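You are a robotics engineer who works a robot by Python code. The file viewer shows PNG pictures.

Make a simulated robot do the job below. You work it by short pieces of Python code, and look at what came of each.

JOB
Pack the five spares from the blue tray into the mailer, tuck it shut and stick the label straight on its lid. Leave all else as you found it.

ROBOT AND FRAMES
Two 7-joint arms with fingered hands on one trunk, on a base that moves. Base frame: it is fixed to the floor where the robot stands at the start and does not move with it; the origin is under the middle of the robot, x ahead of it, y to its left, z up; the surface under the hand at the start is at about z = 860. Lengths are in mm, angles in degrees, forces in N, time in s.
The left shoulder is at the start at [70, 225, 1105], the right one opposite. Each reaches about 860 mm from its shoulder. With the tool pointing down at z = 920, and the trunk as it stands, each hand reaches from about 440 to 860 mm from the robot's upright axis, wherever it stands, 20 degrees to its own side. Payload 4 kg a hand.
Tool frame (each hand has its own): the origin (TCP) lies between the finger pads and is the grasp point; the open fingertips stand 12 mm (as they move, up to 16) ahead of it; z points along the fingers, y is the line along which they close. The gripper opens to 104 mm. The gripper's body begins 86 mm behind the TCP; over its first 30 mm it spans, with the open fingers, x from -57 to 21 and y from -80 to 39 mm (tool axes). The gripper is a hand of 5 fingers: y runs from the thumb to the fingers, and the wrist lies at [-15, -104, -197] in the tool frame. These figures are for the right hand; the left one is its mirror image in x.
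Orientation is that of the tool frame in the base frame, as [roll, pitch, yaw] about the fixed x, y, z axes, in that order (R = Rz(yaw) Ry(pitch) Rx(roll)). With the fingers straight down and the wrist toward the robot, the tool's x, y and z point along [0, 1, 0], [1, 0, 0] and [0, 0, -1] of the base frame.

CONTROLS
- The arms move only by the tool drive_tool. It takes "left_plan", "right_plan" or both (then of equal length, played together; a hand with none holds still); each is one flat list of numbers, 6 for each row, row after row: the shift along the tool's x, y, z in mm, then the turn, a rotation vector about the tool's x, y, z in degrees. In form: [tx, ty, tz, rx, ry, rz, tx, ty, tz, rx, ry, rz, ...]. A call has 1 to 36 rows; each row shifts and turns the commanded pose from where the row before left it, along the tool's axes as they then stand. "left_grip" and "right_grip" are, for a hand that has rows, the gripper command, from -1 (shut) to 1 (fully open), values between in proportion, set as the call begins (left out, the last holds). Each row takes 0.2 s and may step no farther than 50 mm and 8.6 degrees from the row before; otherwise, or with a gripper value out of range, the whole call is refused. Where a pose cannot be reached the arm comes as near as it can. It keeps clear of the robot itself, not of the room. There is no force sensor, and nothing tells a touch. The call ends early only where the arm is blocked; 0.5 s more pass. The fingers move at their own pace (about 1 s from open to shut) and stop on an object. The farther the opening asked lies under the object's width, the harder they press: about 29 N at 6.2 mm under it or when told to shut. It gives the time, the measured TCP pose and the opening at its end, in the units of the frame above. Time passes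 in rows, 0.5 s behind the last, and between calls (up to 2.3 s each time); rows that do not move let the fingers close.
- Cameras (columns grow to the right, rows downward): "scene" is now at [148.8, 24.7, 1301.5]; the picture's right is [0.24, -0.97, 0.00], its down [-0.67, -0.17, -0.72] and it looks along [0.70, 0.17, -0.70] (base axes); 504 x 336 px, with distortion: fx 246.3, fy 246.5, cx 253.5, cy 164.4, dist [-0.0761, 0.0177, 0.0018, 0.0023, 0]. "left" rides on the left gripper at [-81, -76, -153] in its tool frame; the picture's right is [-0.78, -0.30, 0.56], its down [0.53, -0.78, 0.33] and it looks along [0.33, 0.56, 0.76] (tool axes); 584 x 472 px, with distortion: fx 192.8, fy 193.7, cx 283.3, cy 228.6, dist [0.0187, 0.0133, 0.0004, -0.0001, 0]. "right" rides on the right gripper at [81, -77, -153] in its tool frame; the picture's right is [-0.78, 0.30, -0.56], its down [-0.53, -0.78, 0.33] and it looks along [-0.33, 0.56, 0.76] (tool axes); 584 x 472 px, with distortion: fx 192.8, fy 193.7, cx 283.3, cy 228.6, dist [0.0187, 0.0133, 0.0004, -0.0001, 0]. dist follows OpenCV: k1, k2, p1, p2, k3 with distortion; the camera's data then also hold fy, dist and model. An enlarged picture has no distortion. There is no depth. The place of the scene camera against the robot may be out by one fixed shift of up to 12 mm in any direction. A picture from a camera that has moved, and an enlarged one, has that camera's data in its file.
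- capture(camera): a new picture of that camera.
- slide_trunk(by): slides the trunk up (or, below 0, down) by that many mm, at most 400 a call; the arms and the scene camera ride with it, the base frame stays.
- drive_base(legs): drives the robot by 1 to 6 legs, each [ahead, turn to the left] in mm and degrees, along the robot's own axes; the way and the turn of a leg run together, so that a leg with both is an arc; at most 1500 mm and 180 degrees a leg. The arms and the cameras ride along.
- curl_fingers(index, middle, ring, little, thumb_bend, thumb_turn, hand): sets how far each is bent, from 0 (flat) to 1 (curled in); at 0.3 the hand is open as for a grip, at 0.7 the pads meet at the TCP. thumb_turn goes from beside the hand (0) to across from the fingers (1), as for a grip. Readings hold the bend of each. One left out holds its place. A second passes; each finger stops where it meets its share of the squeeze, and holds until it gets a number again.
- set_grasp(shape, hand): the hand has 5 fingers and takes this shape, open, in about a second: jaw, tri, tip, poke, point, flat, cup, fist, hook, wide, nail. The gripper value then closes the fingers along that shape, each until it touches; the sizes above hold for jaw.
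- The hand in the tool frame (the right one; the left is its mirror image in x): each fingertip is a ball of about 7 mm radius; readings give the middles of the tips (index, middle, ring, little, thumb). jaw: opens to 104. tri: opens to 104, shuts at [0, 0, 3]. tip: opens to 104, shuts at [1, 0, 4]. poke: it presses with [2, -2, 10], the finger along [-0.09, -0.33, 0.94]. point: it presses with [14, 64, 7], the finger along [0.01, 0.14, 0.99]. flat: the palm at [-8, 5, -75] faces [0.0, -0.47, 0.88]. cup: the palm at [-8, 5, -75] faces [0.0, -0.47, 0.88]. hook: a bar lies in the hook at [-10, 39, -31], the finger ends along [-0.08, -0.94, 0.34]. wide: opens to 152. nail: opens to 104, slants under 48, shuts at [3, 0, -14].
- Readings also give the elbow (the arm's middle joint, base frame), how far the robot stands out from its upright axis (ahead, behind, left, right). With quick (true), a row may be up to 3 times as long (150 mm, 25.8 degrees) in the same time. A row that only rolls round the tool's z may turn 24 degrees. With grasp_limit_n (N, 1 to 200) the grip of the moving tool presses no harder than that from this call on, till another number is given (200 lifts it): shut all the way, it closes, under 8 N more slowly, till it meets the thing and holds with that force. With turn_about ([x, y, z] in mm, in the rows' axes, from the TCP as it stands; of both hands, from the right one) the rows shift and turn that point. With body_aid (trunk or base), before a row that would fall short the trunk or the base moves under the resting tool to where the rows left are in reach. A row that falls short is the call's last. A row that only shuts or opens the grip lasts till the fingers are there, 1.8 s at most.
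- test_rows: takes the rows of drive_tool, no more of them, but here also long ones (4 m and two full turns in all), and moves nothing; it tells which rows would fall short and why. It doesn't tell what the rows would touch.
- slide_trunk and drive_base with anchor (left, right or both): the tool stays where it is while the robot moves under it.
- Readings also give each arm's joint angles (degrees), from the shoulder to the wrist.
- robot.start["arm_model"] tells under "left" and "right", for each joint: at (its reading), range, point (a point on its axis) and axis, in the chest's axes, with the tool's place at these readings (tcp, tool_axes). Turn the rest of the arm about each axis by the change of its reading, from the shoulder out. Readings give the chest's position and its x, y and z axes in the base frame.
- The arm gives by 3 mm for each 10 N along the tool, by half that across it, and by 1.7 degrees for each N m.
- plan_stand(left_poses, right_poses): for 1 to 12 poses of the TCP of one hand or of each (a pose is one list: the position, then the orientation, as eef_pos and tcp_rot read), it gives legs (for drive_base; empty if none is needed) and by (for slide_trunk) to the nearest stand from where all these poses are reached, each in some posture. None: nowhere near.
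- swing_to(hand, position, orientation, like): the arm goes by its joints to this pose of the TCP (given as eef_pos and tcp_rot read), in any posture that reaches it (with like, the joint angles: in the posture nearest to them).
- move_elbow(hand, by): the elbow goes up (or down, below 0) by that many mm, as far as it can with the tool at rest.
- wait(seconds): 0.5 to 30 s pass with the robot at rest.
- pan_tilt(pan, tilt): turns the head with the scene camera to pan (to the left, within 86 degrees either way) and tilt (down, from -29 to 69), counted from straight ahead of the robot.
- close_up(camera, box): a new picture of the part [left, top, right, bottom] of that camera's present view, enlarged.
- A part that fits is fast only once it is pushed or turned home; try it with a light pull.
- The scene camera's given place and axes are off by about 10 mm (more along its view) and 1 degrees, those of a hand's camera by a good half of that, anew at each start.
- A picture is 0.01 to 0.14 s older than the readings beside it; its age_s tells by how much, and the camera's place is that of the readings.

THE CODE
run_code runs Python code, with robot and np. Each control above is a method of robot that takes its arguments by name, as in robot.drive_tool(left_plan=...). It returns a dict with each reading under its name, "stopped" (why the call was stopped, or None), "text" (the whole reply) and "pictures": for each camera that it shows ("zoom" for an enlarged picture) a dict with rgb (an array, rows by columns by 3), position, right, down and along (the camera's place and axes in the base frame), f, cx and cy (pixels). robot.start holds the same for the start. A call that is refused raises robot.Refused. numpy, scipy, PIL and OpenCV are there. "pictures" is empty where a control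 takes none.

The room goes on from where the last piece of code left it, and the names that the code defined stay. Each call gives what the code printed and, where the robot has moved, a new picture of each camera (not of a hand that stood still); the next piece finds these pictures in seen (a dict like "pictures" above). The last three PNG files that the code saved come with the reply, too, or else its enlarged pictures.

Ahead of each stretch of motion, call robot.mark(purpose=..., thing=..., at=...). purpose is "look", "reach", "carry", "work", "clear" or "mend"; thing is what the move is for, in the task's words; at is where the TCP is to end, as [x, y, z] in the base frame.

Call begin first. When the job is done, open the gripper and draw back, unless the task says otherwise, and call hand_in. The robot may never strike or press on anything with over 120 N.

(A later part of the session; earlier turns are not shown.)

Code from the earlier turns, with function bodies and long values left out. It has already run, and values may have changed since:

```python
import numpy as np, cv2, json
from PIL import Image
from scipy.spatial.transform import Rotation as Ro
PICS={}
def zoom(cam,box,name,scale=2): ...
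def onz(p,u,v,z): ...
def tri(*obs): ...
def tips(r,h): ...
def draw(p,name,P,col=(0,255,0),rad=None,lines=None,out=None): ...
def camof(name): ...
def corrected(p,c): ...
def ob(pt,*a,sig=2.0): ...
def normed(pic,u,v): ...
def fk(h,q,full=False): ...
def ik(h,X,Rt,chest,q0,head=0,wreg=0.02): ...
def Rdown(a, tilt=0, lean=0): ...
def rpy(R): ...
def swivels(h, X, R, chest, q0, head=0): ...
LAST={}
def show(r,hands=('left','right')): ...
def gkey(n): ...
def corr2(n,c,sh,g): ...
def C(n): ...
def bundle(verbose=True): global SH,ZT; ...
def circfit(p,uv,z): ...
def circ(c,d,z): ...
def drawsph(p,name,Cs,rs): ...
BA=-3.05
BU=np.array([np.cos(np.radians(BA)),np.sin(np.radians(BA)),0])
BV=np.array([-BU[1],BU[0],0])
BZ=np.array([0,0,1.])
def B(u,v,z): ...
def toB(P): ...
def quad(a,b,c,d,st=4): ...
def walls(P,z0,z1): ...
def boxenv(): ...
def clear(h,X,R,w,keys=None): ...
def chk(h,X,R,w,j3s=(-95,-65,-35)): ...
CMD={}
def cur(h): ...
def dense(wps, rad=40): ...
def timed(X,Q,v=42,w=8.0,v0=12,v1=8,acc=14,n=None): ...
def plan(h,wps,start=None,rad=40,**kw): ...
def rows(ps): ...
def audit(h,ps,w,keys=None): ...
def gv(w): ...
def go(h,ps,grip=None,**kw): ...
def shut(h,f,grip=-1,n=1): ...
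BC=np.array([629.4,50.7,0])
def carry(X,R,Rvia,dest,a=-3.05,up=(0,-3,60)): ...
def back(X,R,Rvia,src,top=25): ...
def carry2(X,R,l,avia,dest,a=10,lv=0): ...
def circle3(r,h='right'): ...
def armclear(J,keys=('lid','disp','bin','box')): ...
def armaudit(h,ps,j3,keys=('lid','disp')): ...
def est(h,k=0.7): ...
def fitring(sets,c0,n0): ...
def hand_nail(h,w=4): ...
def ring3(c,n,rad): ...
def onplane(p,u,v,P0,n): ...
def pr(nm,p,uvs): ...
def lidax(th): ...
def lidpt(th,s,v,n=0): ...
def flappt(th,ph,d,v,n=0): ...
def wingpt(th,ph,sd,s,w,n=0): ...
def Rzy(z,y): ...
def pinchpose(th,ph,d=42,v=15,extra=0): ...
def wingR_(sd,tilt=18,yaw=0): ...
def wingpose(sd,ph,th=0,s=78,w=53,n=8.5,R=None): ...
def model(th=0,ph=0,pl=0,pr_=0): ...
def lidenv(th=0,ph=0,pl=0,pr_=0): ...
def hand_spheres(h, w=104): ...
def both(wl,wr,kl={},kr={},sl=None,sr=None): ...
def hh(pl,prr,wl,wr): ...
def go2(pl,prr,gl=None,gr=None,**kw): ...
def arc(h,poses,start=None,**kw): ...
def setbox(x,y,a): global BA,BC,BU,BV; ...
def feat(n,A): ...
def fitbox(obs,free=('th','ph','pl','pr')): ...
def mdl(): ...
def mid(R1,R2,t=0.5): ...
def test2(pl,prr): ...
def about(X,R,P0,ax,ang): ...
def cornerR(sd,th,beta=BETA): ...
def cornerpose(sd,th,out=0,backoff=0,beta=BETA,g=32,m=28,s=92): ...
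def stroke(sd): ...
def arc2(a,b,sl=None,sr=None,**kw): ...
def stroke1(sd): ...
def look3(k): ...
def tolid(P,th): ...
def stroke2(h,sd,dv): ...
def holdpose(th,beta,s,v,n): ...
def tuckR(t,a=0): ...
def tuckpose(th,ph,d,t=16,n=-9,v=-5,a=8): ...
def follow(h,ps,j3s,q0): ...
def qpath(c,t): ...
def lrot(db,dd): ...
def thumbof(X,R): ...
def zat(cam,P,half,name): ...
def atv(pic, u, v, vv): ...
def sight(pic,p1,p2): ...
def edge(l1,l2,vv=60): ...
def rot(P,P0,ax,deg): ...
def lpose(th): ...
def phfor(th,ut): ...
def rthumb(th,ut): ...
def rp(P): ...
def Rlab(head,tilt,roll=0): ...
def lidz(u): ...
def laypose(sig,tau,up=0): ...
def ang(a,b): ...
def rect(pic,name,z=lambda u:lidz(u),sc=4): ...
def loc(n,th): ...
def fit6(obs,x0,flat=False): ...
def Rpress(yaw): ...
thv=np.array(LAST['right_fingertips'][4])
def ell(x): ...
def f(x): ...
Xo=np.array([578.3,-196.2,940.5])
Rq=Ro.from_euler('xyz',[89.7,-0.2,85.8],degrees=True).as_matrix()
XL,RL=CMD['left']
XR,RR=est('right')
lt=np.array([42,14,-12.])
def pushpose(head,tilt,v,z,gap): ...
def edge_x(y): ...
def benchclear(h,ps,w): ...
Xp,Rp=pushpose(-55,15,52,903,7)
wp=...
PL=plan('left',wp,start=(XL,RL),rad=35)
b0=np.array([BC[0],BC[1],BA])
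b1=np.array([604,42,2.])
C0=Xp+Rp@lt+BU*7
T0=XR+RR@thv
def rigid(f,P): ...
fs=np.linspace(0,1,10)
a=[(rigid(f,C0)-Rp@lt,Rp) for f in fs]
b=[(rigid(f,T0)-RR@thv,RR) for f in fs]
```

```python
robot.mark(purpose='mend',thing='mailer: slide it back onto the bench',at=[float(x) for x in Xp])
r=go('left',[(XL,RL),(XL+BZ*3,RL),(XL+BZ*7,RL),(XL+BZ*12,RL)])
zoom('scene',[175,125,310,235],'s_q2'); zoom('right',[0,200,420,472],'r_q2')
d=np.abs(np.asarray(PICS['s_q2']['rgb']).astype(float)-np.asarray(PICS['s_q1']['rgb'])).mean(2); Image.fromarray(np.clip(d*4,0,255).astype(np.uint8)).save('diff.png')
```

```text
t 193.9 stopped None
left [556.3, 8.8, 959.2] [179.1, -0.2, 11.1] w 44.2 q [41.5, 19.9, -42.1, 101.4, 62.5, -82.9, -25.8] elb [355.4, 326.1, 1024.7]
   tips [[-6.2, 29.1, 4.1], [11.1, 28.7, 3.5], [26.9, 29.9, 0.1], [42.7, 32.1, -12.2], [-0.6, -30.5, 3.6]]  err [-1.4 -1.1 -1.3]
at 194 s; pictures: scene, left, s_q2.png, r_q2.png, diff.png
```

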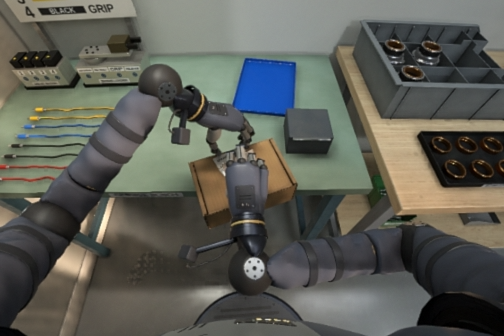

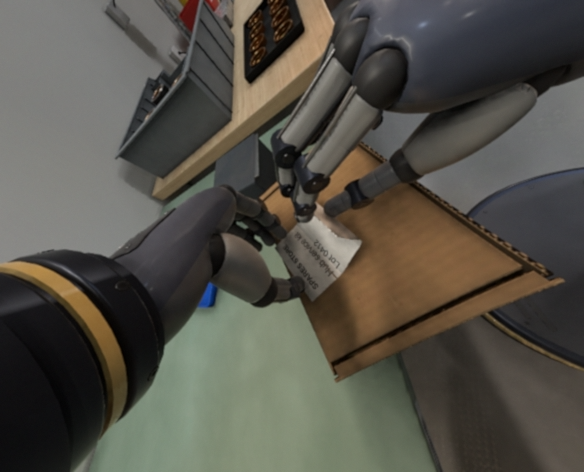

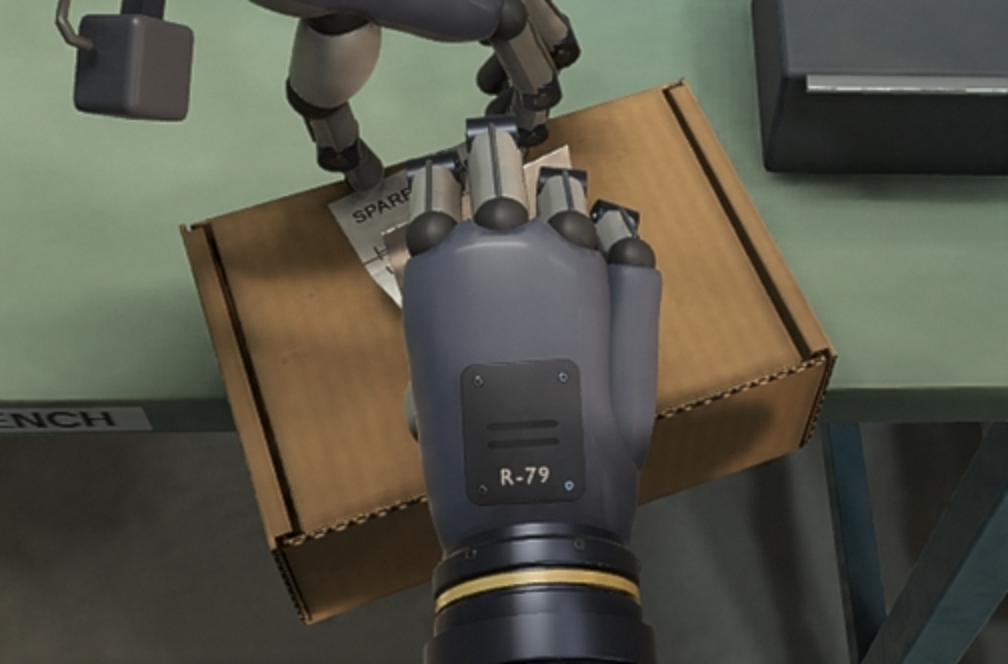

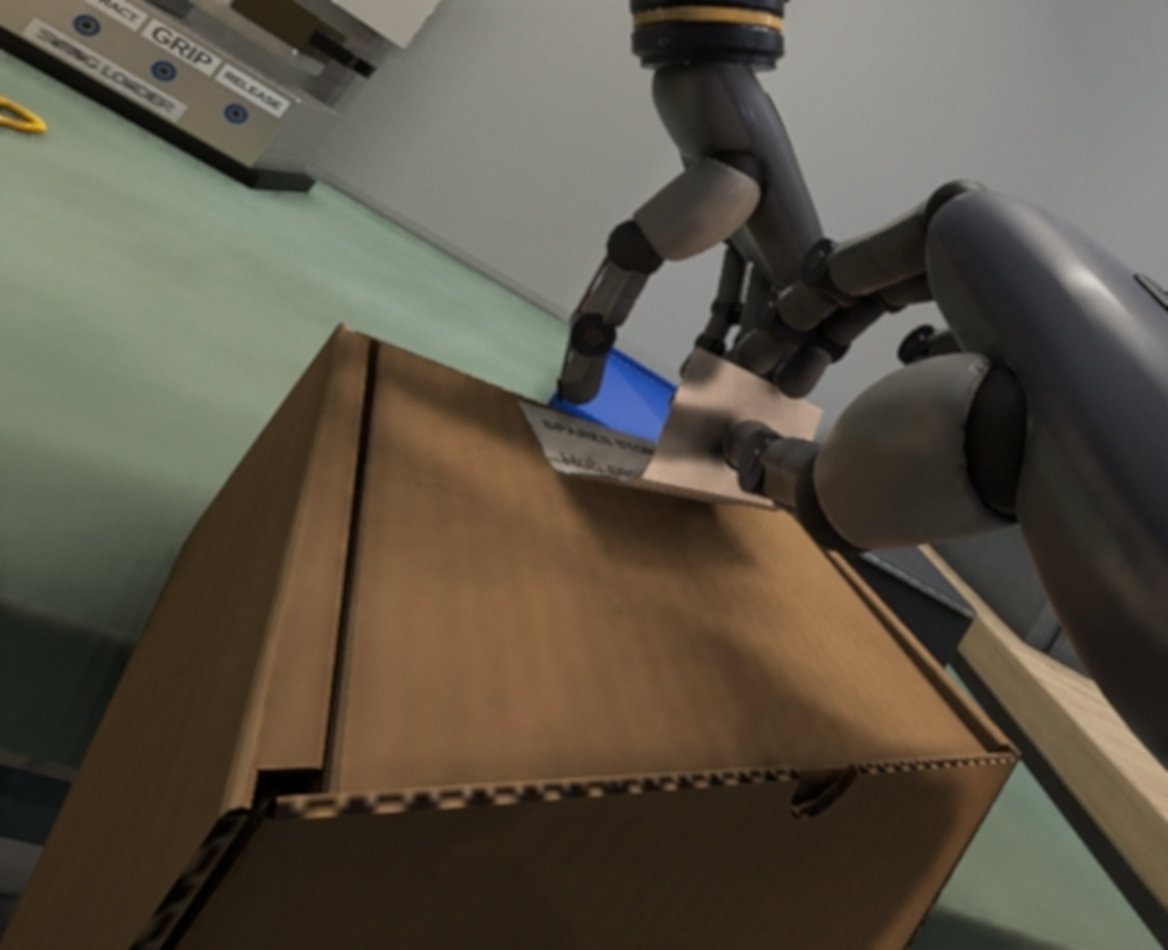

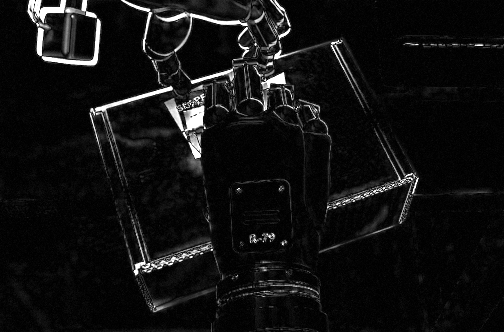

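```python
zoom('scene',[175,125,310,235],'s_q3'); zoom('right',[170,225,335,355],'r_q3'); zoom('left',[250,120,584,410],'l_q3')
d=np.abs(np.asarray(PICS['s_q3']['rgb']).astype(float)-np.asarray(PICS['s_q2']['rgb'])).mean(2); print('changed px',(d>25).sum())
```

```text
changed px 0
at 194 s; pictures: s_q3.png, r_q3.png, l_q3.png
```

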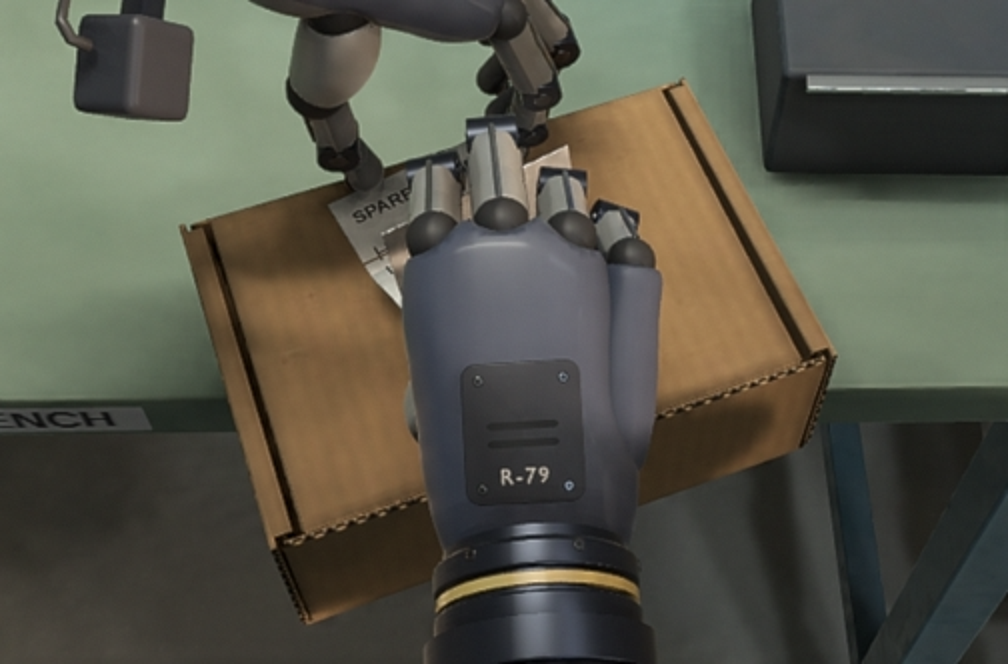

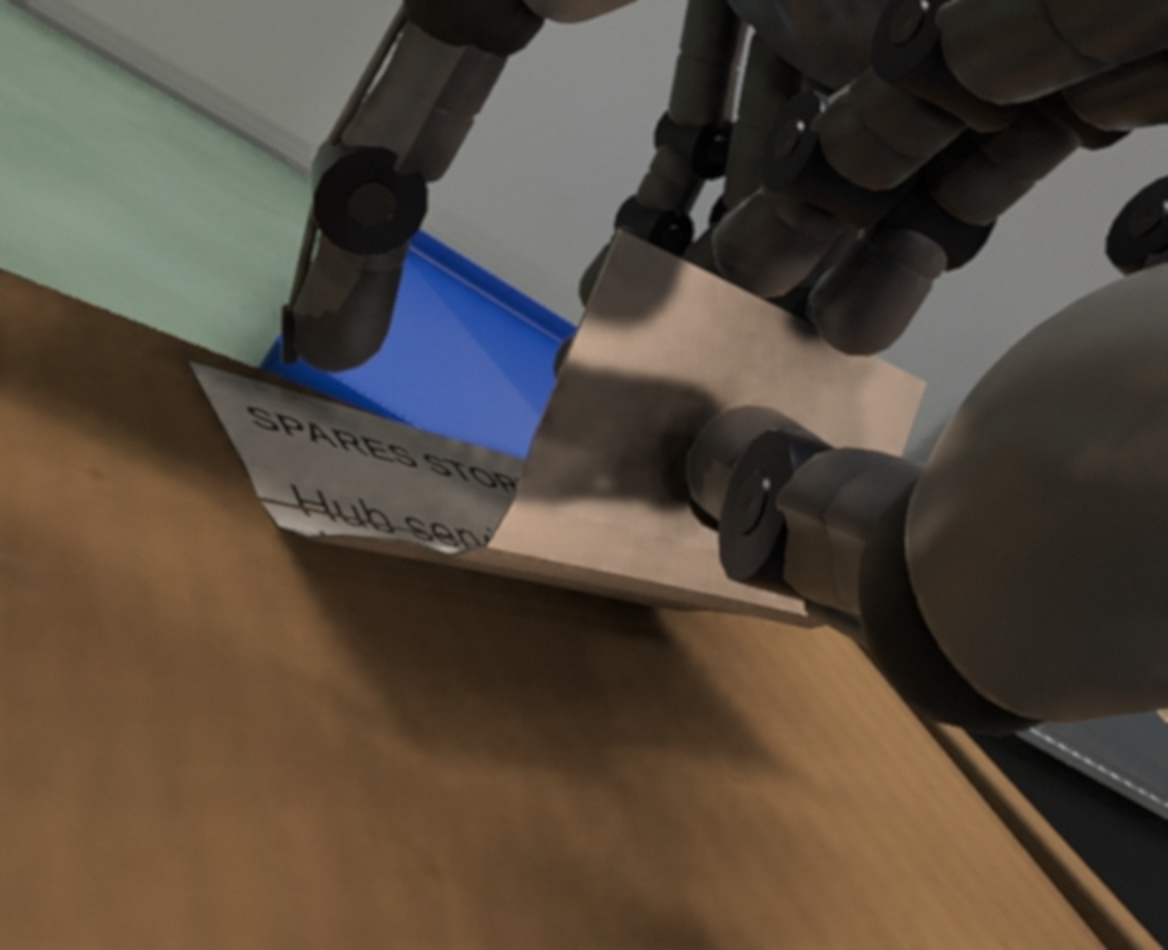

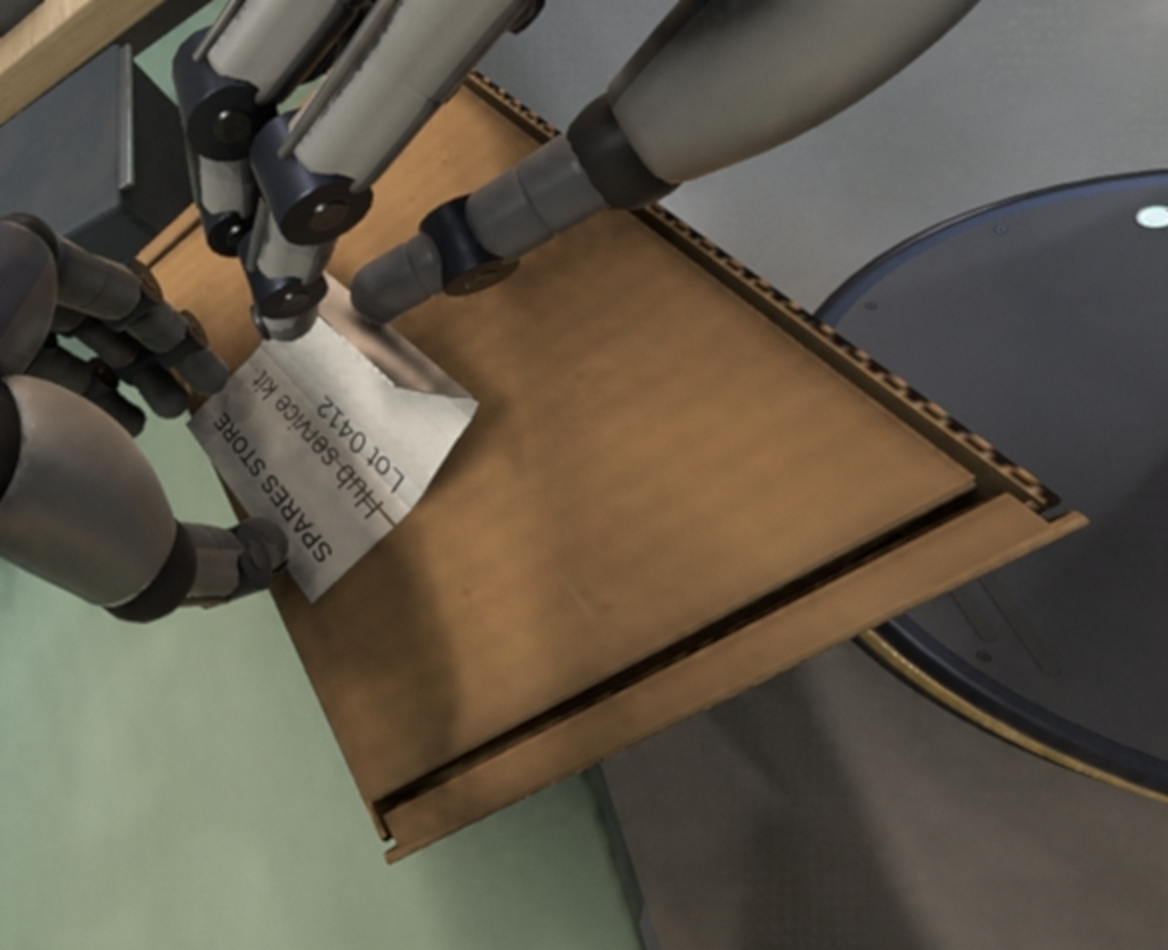

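```python
obs=[('s_q3','BtL',179,226),('s_q3','BtR',683,78),('s_q3','FtL',272,552),('s_q3','FtR',838,353),('s_q3','FbL',307,625),('s_q3','FbR',805,449),
('r_q2','BtL',342,323),('r_q2','FtL',222,811),('r_q2','FtR',1019,758),('r_q2','notchL',793,772),('r_q2','notchR',858,765),('l_q3','BtL',390,864),('l_q3','FtL',1089,520)]
x6=fit6(obs,np.array([502,-12,861,0,0,16,92.])); setbox(x6[0],x6[1],x6[5]); lidenv(92,88,90,90)
L2,R2,S2=C('l_q3'),C('r_q3'),C('s_q3'); Q={}
for n,o in dict(BL=[(L2,397,387),(R2,620,227),(S2,382,233)],BR=[(R2,926,382),(S2,568,145)],H1L=[(L2,478,402),(R2,487,548)],H2L=[(L2,415,505),(R2,279,528)],TL=[(L2,311,603),(R2,190,362),(S2,328,203)]).items():
    P,e=tri(*o); Q[n]=P; print(n,toB(P),e)
print('TR',toB(onz(L2,187,424,942)),'TL',toB(onz(L2,311,603,942)))
P,e=tri((L2,380,293),(R2,748,465)); print('thumb by pictures',toB(P),e,' by readings',toB(tips(LAST,'right')[4]))
ev=(Q['BL']-Q['BR']);ev/=np.linalg.norm(ev); es=Q['BL']-Q['H1L']; es-=ev*(es@ev); es/=np.linalg.norm(es); c=(Q['BL']+Q['BR'])/2
print('thumb on tab: along',38.3+(P-c)@es,'across',(P-c)@ev,'normal',(P-c)@np.cross(es,ev))
rect('l_q3','rect_l'); zoom('right',[245,255,305,305],'r_q4'); zoom('left',[315,170,395,250],'l_q4')
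```

```text
pos [501.1 -11.1 859.7] rpy [ 0.3  0.1 17.2] th 92.0 res [0.6 0.1 1.9 0.7 1.  1.2 1.1 2.3 0.9 1.4 1.7 3.  2.7]
BL [  0.2  41.2 997.8] [1.9, 1.8, 0.1]
BR [ 14.4 -33.6 997.2] [0.6, 0.6]
H1L [ -9.2  38.1 960.3] [2.0, 2.0]
H2L [ 20.7  44.1 941.1] [2.4, 2.4]
TL [ 59.8  50.7 942.3] [2.1, 1.6, 0.6]
TR [ 72.  -26.4 942. ] TL [ 59.4  48.5 942. ]
thumb by pictures [ -7.8   9.6 980.6] [2.0, 2.0]  by readings [ -9.9  10.6 980.1]
thumb on tab: along 18.404092558206088 across 8.435820825438359 normal 9.039608033109435
at 194 s; pictures: rect_l.png, r_q4.png, l_q4.png
```

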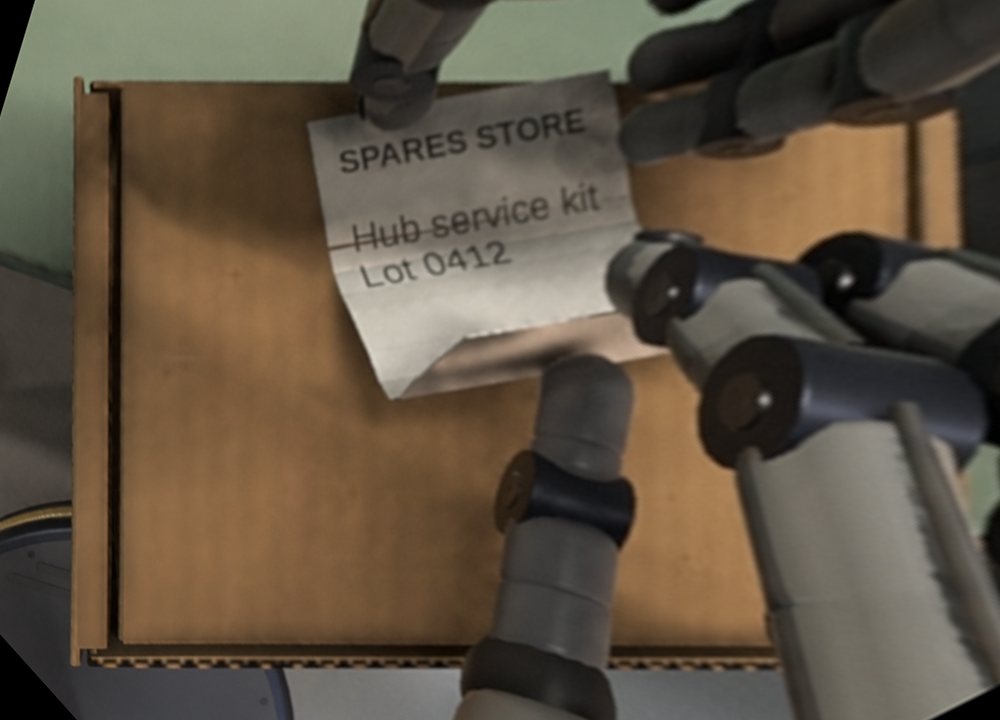

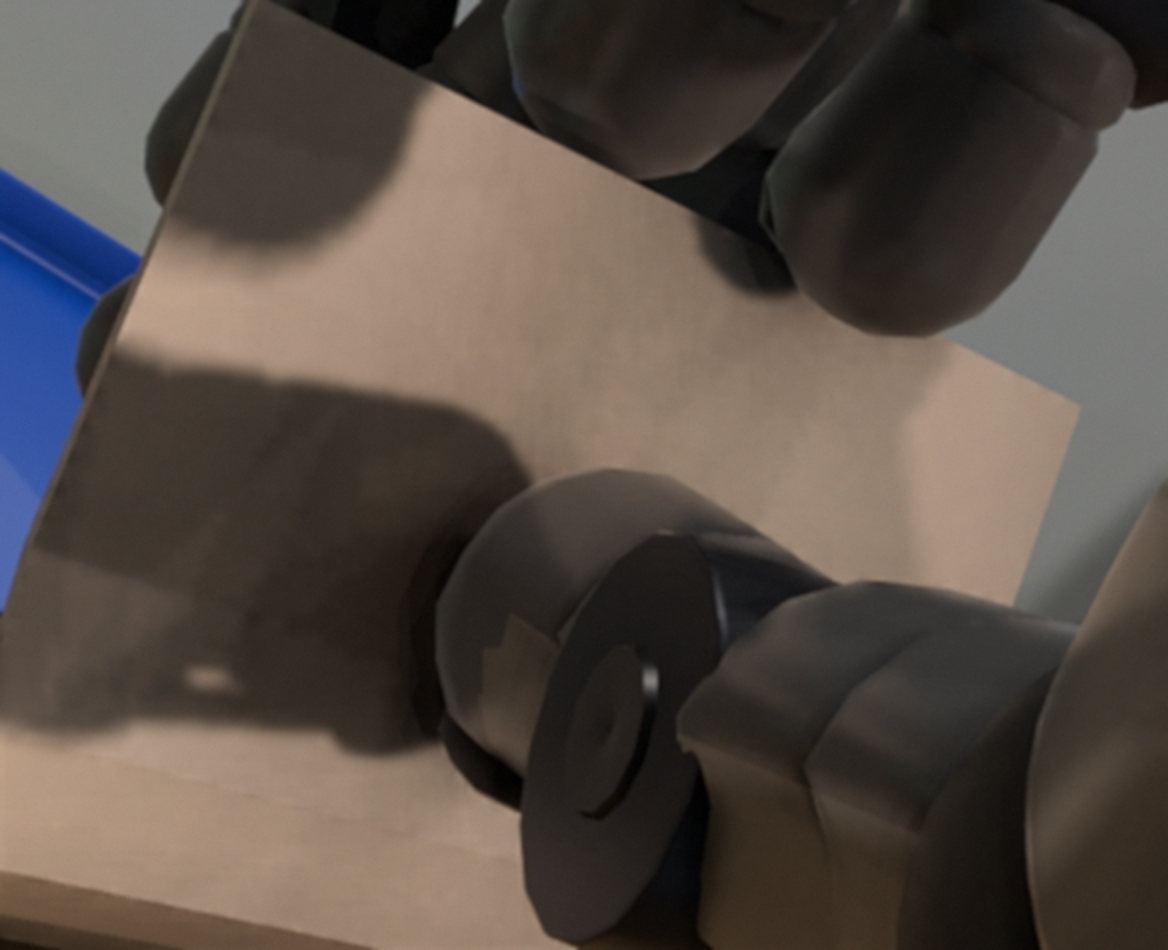

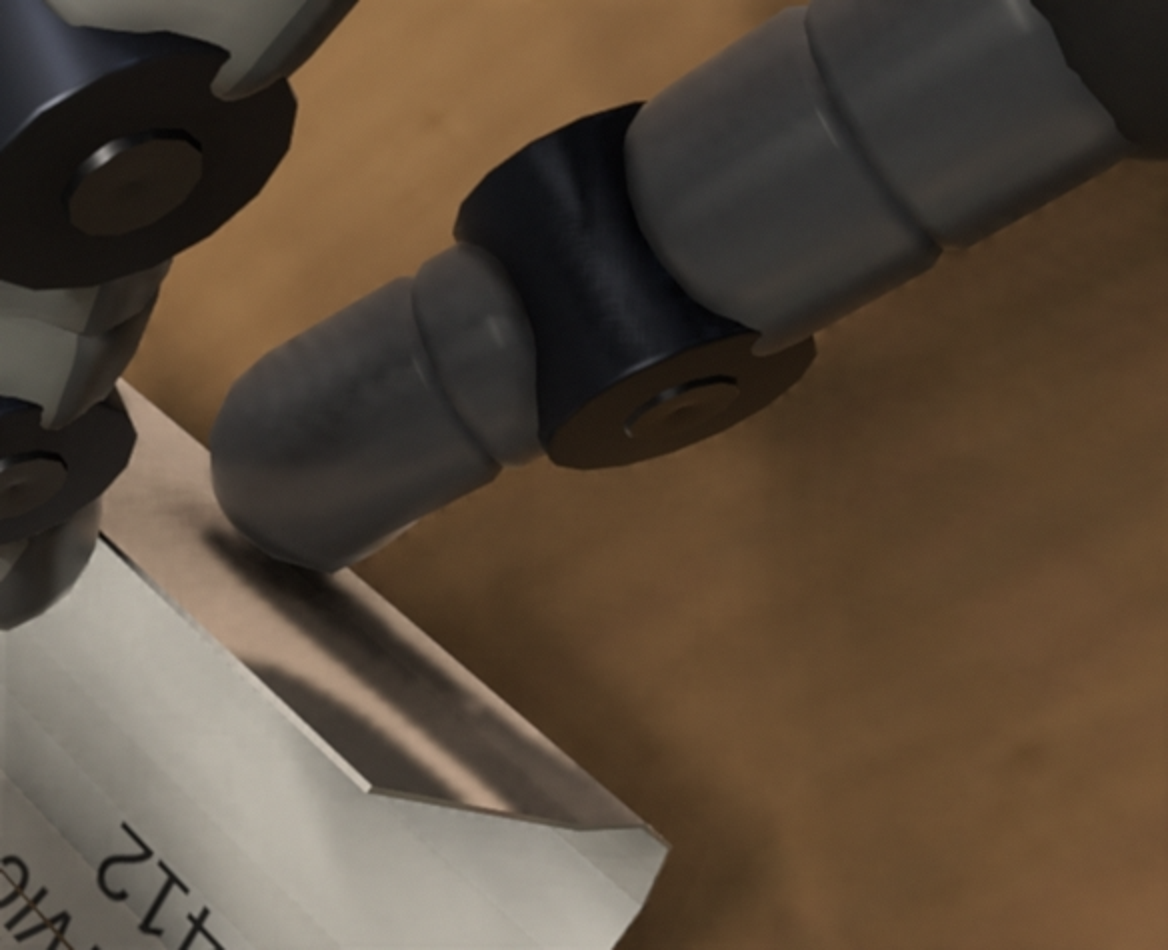

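```python
XL,RL=est('left'); XR,RR=est('right')
Xp,Rp=pushpose(-55,15,52,905,9)
wp=[(XL+BZ*24+BV*16,RL),(B(20,135,995),mid(RL,Rp,0.3)),(B(-78,192,930),mid(RL,Rp,0.82)),(Xp-Rp[:,2]*60-BU*8-BZ*18,Rp),(Xp,Rp)]
PL=plan('left',wp,start=(XL,RL),rad=35)
print(np.round(Xp),hh(PL,[(XR,RR)]*len(PL),20,13),[clear('left',*p,14,('box',))['box'][0] for p in PL])
t=robot.test_rows(left_plan=rows(PL))['text']; print(t[:100])
if t.startswith('every row'):
    robot.mark(purpose='mend',thing='mailer: slide it back onto the bench',at=[float(x) for x in Xp])
    r=go('left',PL,gv(10)); print([toB(t) for t in tips(r,'left')])
    zoom('scene',[150,125,310,255],'s_r1'); zoom('left',[130,100,460,370],'l_r1'); zoom('right',[0,200,420,472],'r_r1')
```

```text
[370. -18. 888.] [37, 35, 22, 38, 68, 89, 100, 83, 69, 60, 44, 30, 37, 44, 46, 47] [10, 25, 38, 38, 43, 46, 43, 44, 49, 55, 49, 29, 27, 26, 16, 10]
every row is in reach
left fingertips at the last pose, as now bent (base frame): [[373.0, -30.0, 91
t 197.5 stopped None
left [370.7, -17.6, 884.9] [104.9, -0.2, 35.1] w 10.7 q [-30.6, 5.6, -14.9, 101.0, 132.9, -56.5, -135.4] elb [-13.7, 252.1, 959.8]
   tips [[-6.0, 12.3, 4.1], [11.3, 12.7, 4.0], [26.6, 12.3, -0.1], [43.2, 14.8, -11.7], [0.0, -12.9, 3.4]]  err [ 0.3  0.8 -3.5]
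[array([-130.1,   23.6,  895.7]), array([-113.6,   28.9,  896.2]), array([-100.3,   37.5,  896.9]), array([-87.8,  52.7, 902.4]), array([-126.5,   32.3,  871.6])]
at 198 s; pictures: scene, left, s_r1.png, l_r1.png, r_r1.png
```

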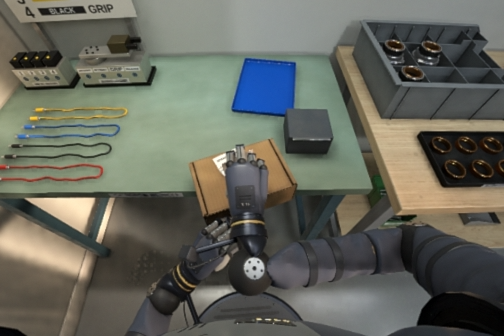

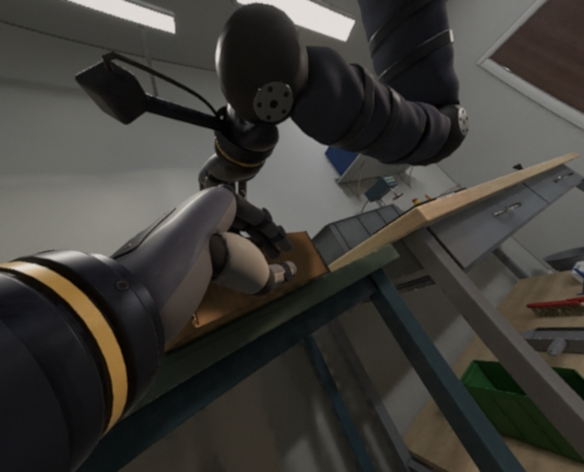

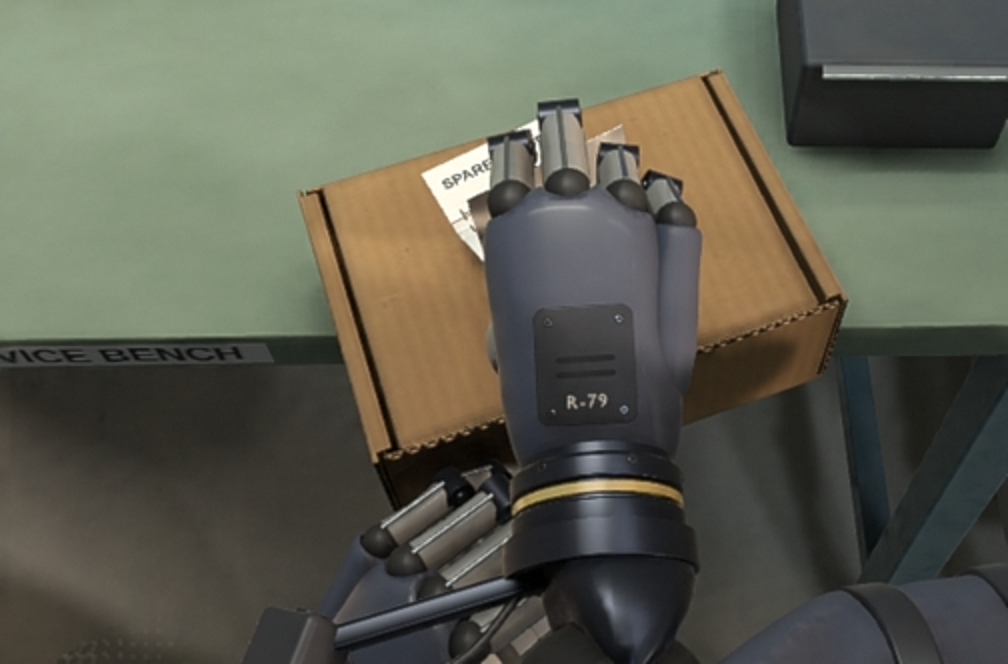

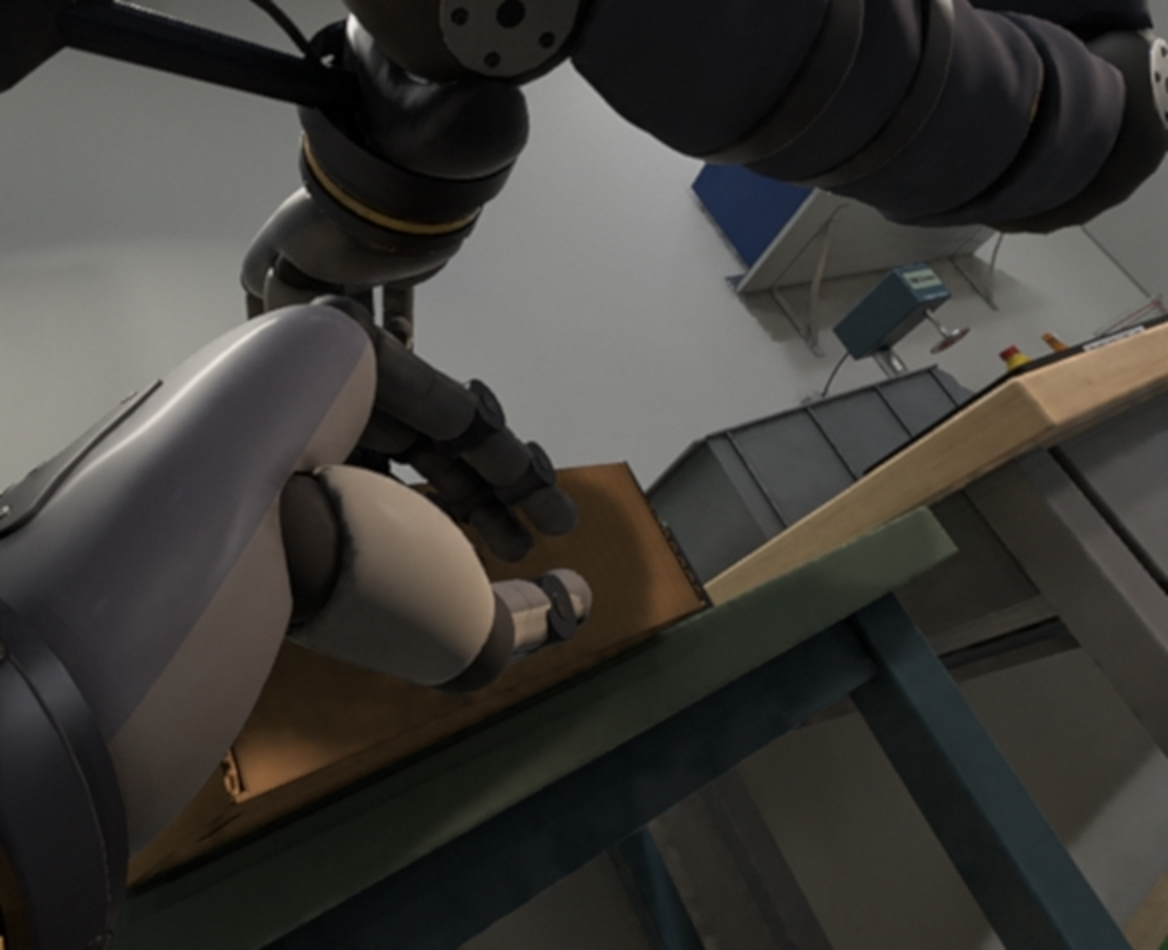

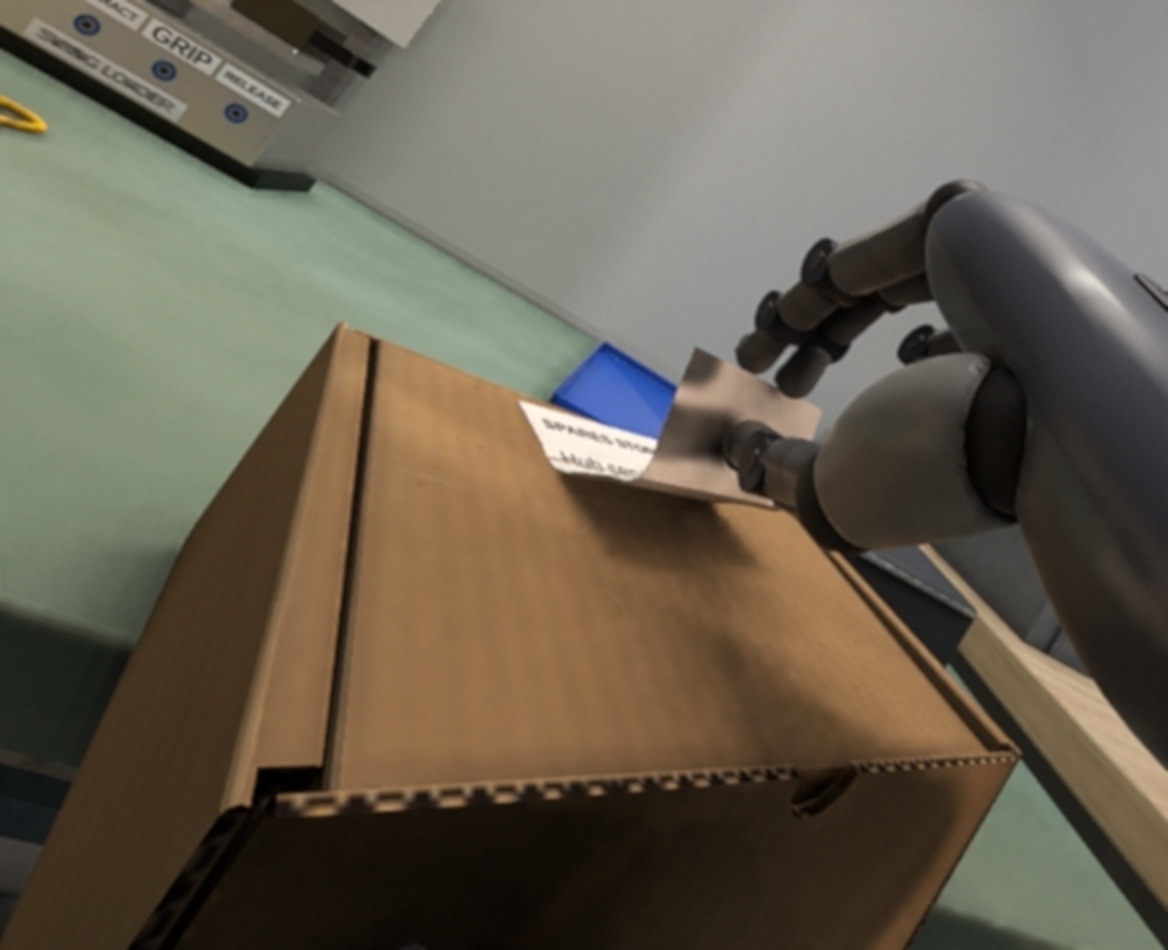

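```python
def simpush(b,Cs,rho=115):
    b=np.array(b,float); out=[b.copy()]
    for a,c in zip(Cs[:-1],Cs[1:]):
        for k in range(10):
            p=a[:2]+(c[:2]-a[:2])*k/10; v=(c[:2]-a[:2])/10; r_=p-b[:2]; w=(r_[0]*v[1]-r_[1]*v[0])/(rho**2+r_@r_)
            b[:2]+=v-w*np.array([-r_[1],r_[0]]); b[2]+=np.degrees(w)
        out.append(b.copy())
    return out
def ride(b0,b,P): return np.r_[b[:2],0]+Ro.from_euler('z',b[2]-b0[2],degrees=True).apply(P-np.r_[b0[:2],0])
XL,RL=CMD['left']; XR,RR=CMD['right']; b0=np.array([BC[0],BC[1],BA]); T0=XR+RR@thv
tip0=XL+RL@lt; tip0[:2]=(tip0[:2]+tips(LAST,'left')[3][:2])/2
C0=B(-73.5,17,tip0[2]+4); dirn=np.array([np.cos(np.radians(29)),np.sin(np.radians(29)),0])
print('full',np.round(simpush(b0,[C0+dirn*s for s in np.linspace(0,125,6)]),1))
ss=[0,5,13,24,35,44,48]; Cs=[C0+dirn*s for s in ss]; bs=simpush(b0,Cs)
app=[tip0,B(-88,46,tip0[2]+1),B(-87,32,tip0[2]+2),B(-84.5,20,tip0[2]+4)]
pl=[(XL+p-tip0,RL) for p in app+[c-7*BU for c in Cs]]
prr=[(XR,RR)]*4+[(ride(b0,b,T0)-RR@thv,RR) for b in bs]
print(hh(pl,prr,10,13),benchclear('left',pl,10)); test2(pl,prr)
robot.mark(purpose='mend',thing='mailer: slide it back onto the bench',at=[float(x) for x in pl[-1][0]])
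r=go2(pl,prr); setbox(*bs[-1]); print(bs[-1])
zoom('scene',[155,105,305,235],'s_r2'); draw(C('s_r2'),'s_r2',None,lines=mdl()[:3]); zoom('right',[0,200,420,472],'r_r2')
```

```text
full [[501.1 -11.1  17.2]
 [523.2  -2.2  14.7]
 [545.    6.3  11.9]
 [566.7  14.5   8.9]
 [588.2  22.4   5.7]
 [609.4  29.9   2.2]]
[48, 46, 45, 39, 37, 37, 38, 38, 38, 39, 39] (52, 10, 23)
every row is in reach
t 199.9 stopped None
left [431.1, -25.0, 891.1] [104.9, -0.3, 35.1] w 10.5 q [-21.4, 4.5, -15.5, 97.2, 131.5, -52.9, -130.6] elb [36.3, 243.2, 937.5]
right [538.4, 14.5, 994.0] [122.0, -0.1, 89.9] w 11.7 q [33.0, 18.5, -87.0, 115.7, -61.0, -91.3, 82.4] elb [311.9, -310.6, 983.1]
   err L [ 0.5  1.5 -1.3] R [1.5 2.  1. ]
[543.3   5.6  12.1]
at 200 s; pictures: scene, right, left, s_r2.png, r_r2.png
```

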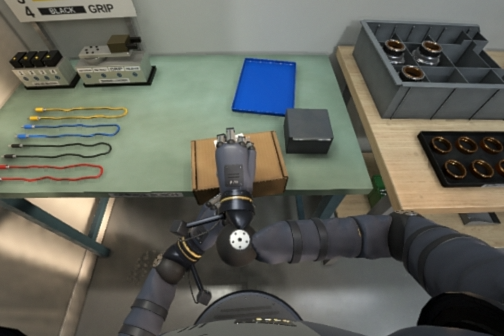

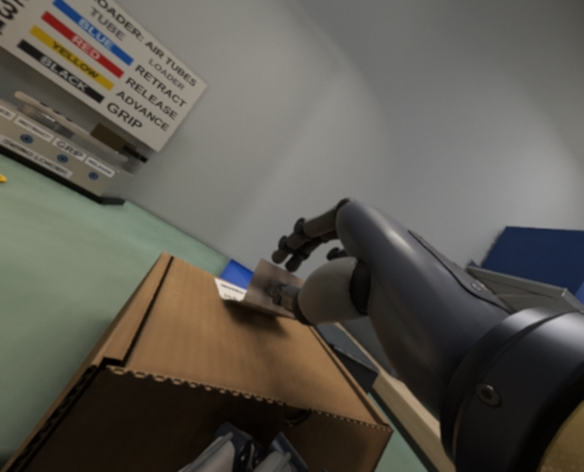

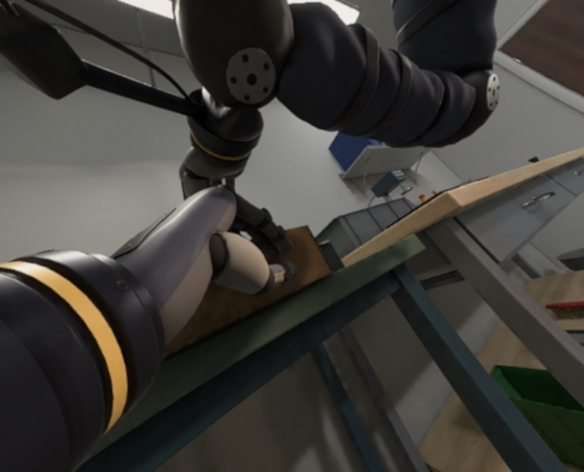

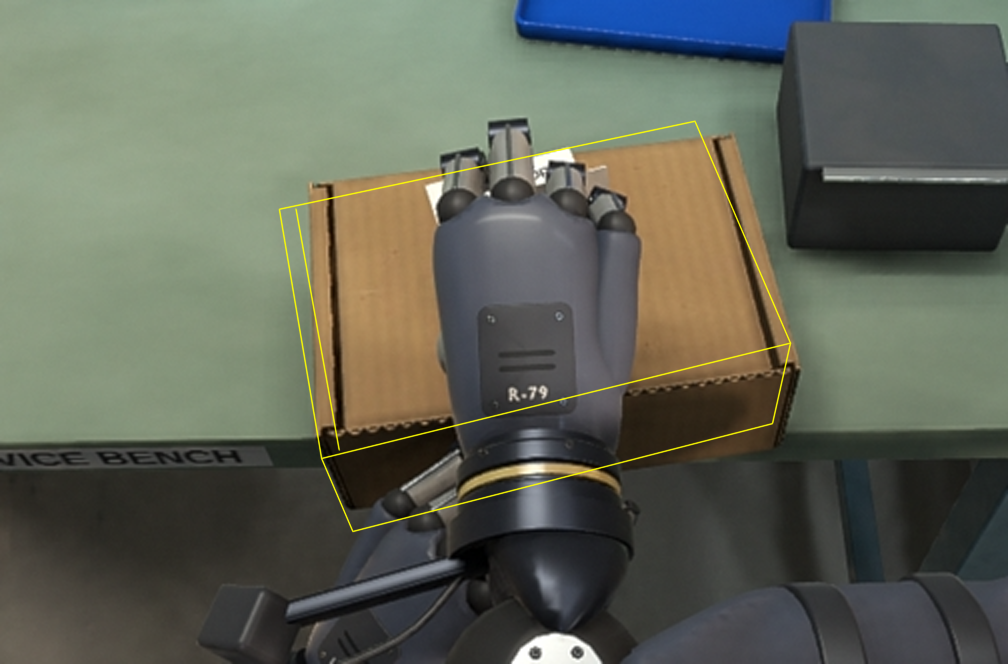

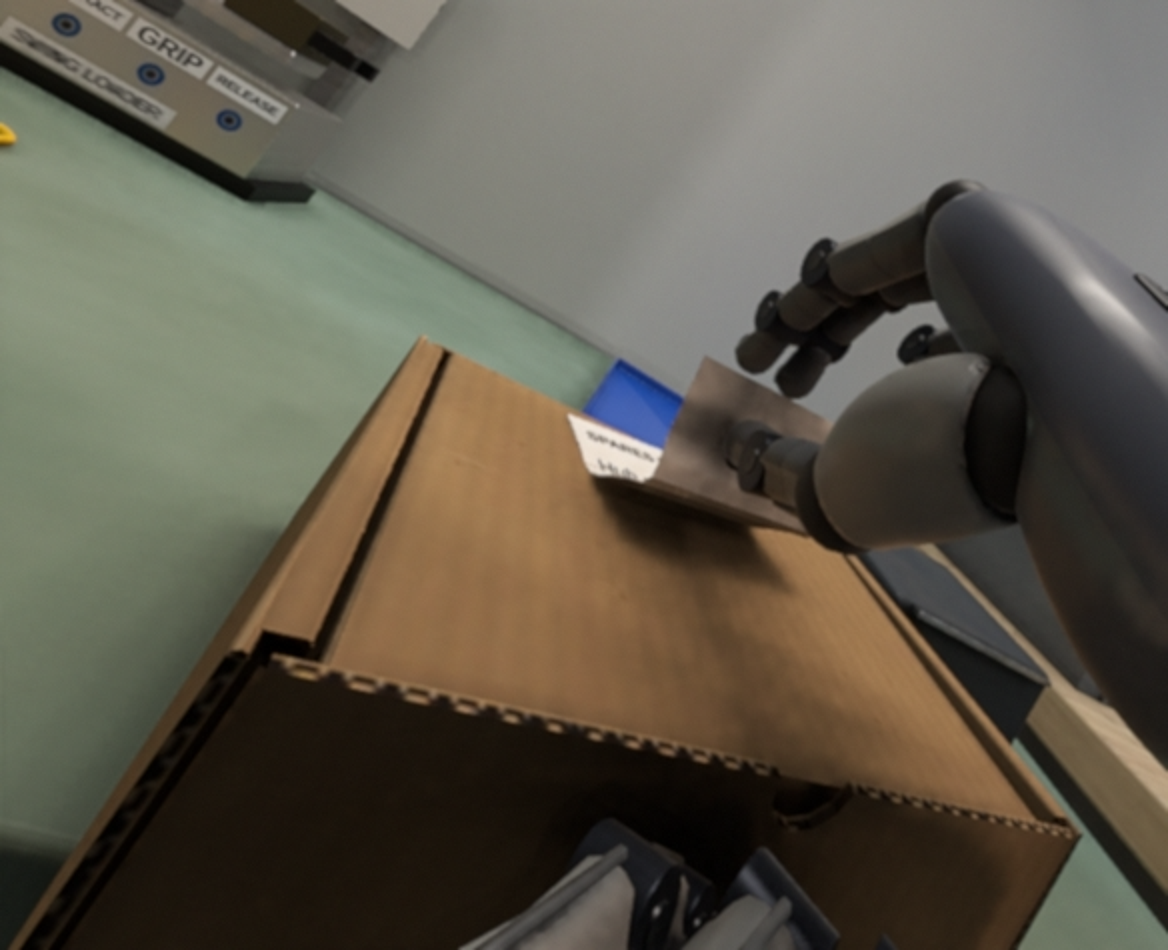

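```python
obs=[('s_r2','BtL',309,184),('s_r2','BtR',735,135),('s_r2','FtL',318,433),('s_r2','FtR',802,364),('s_r2','FbL',346,508),('s_r2','FbR',785,445),
('r_r2','BtL',421,337),('r_r2','FtL',225,655),('r_r2','FtR',1082,835),('r_r2','notchL',777,772),('r_r2','notchR',850,787)]
x6=fit6(obs,np.array([545,-3,861,0,0,5,92.]),flat=True); setbox(x6[0],x6[1],x6[5]); lidenv(92,88,90,90)
zoom('scene',[205,120,260,160],'s_r3'); zoom('right',[190,235,330,345],'r_r3')
print('thumb',toB(tips(LAST,'right')[4]),'little',toB(tips(LAST,'left')[3]))
```

```text
pos [544.7  -2.4 861. ] rpy [-0.  -0.   5.5] th 92.0 res [1.4 2.8 0.9 1.2 1.5 2.6 0.8 1.8 0.9 0.7 0.7]
thumb [ -9.6  18.  979.6] little [-81.9  16.4 907.7]
at 200 s; pictures: s_r3.png, r_r3.png
```

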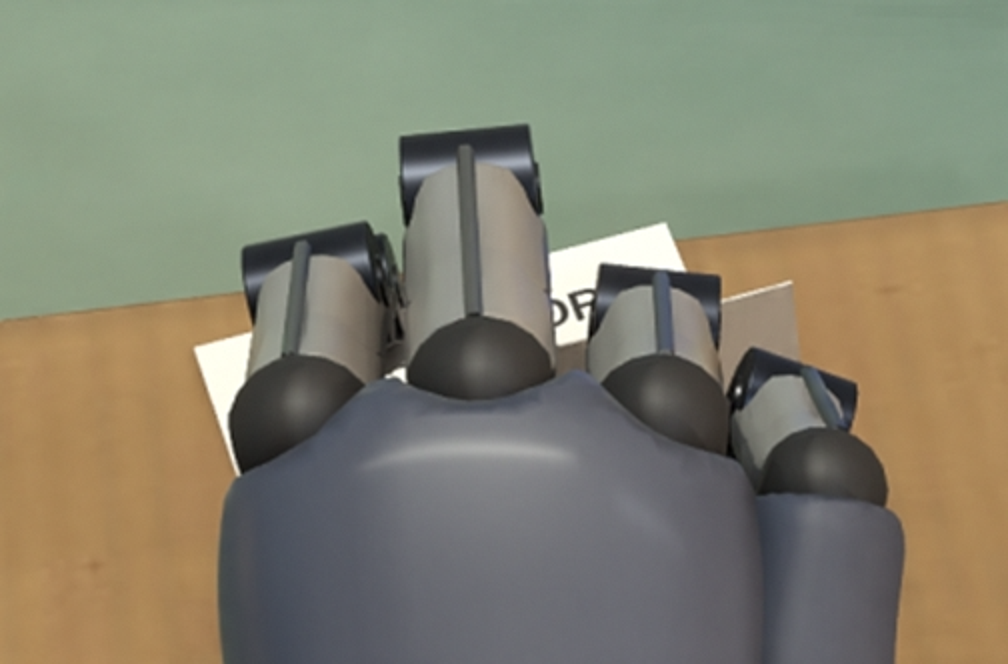

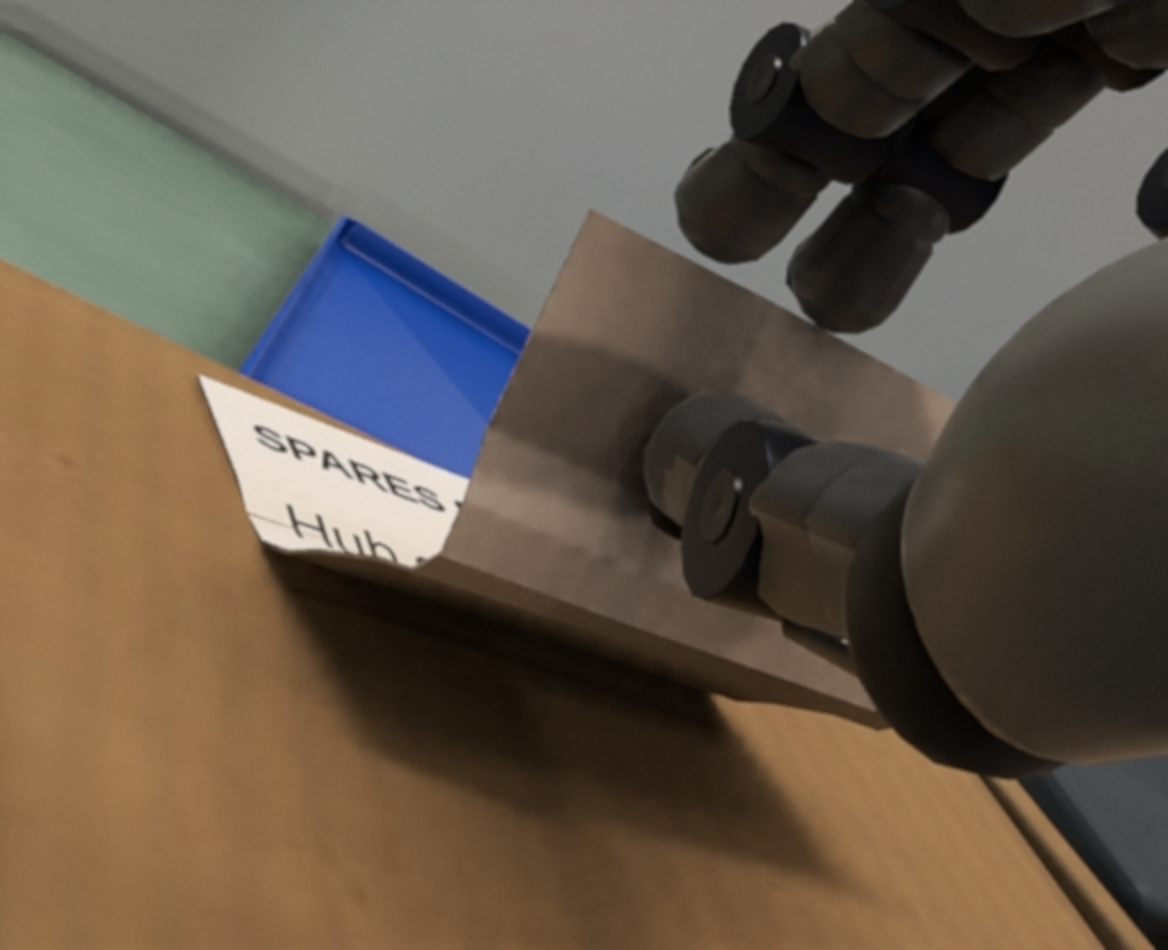

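```python
S2,R2=C('s_r3'),C('r_r3')
TL=onz(S2,193,348,942);TR=onz(S2,666,223,942); print('TL',toB(TL),'TR',toB(TR),'yaw',ang(toB(TR),toB(TL))-90)
print('r: TL',toB(onz(R2,199,374,942)),'H2L',toB(onz(R2,262,542,941)), 'tri TL',toB(tri((S2,193,348),(R2,199,374))[0]))
S1=C('s_q3'); 
# BR by scene ray at the tab's top height
for z in (994,997): print('BR',z,toB(onz(S2,791,282,z)),'BL',toB(onz(R2,591,209,z)))
```

```text
TL [ 58.9  51.5 942. ] TR [ 72.6 -23.6 942. ] yaw 10.319999999999993
r: TL [ 61.6  52.  942. ] H2L [ 21.9  46.  941. ] tri TL [ 58.9  52.1 942.6]
BR 994 [ 13.7 -34.2 994. ] BL [ 14.7  37.8 994. ]
BR 997 [ 11.1 -33.8 997. ] BL [ -9.3  48.5 997. ]
at 200 s; pictures: none, as the robot has not moved
```

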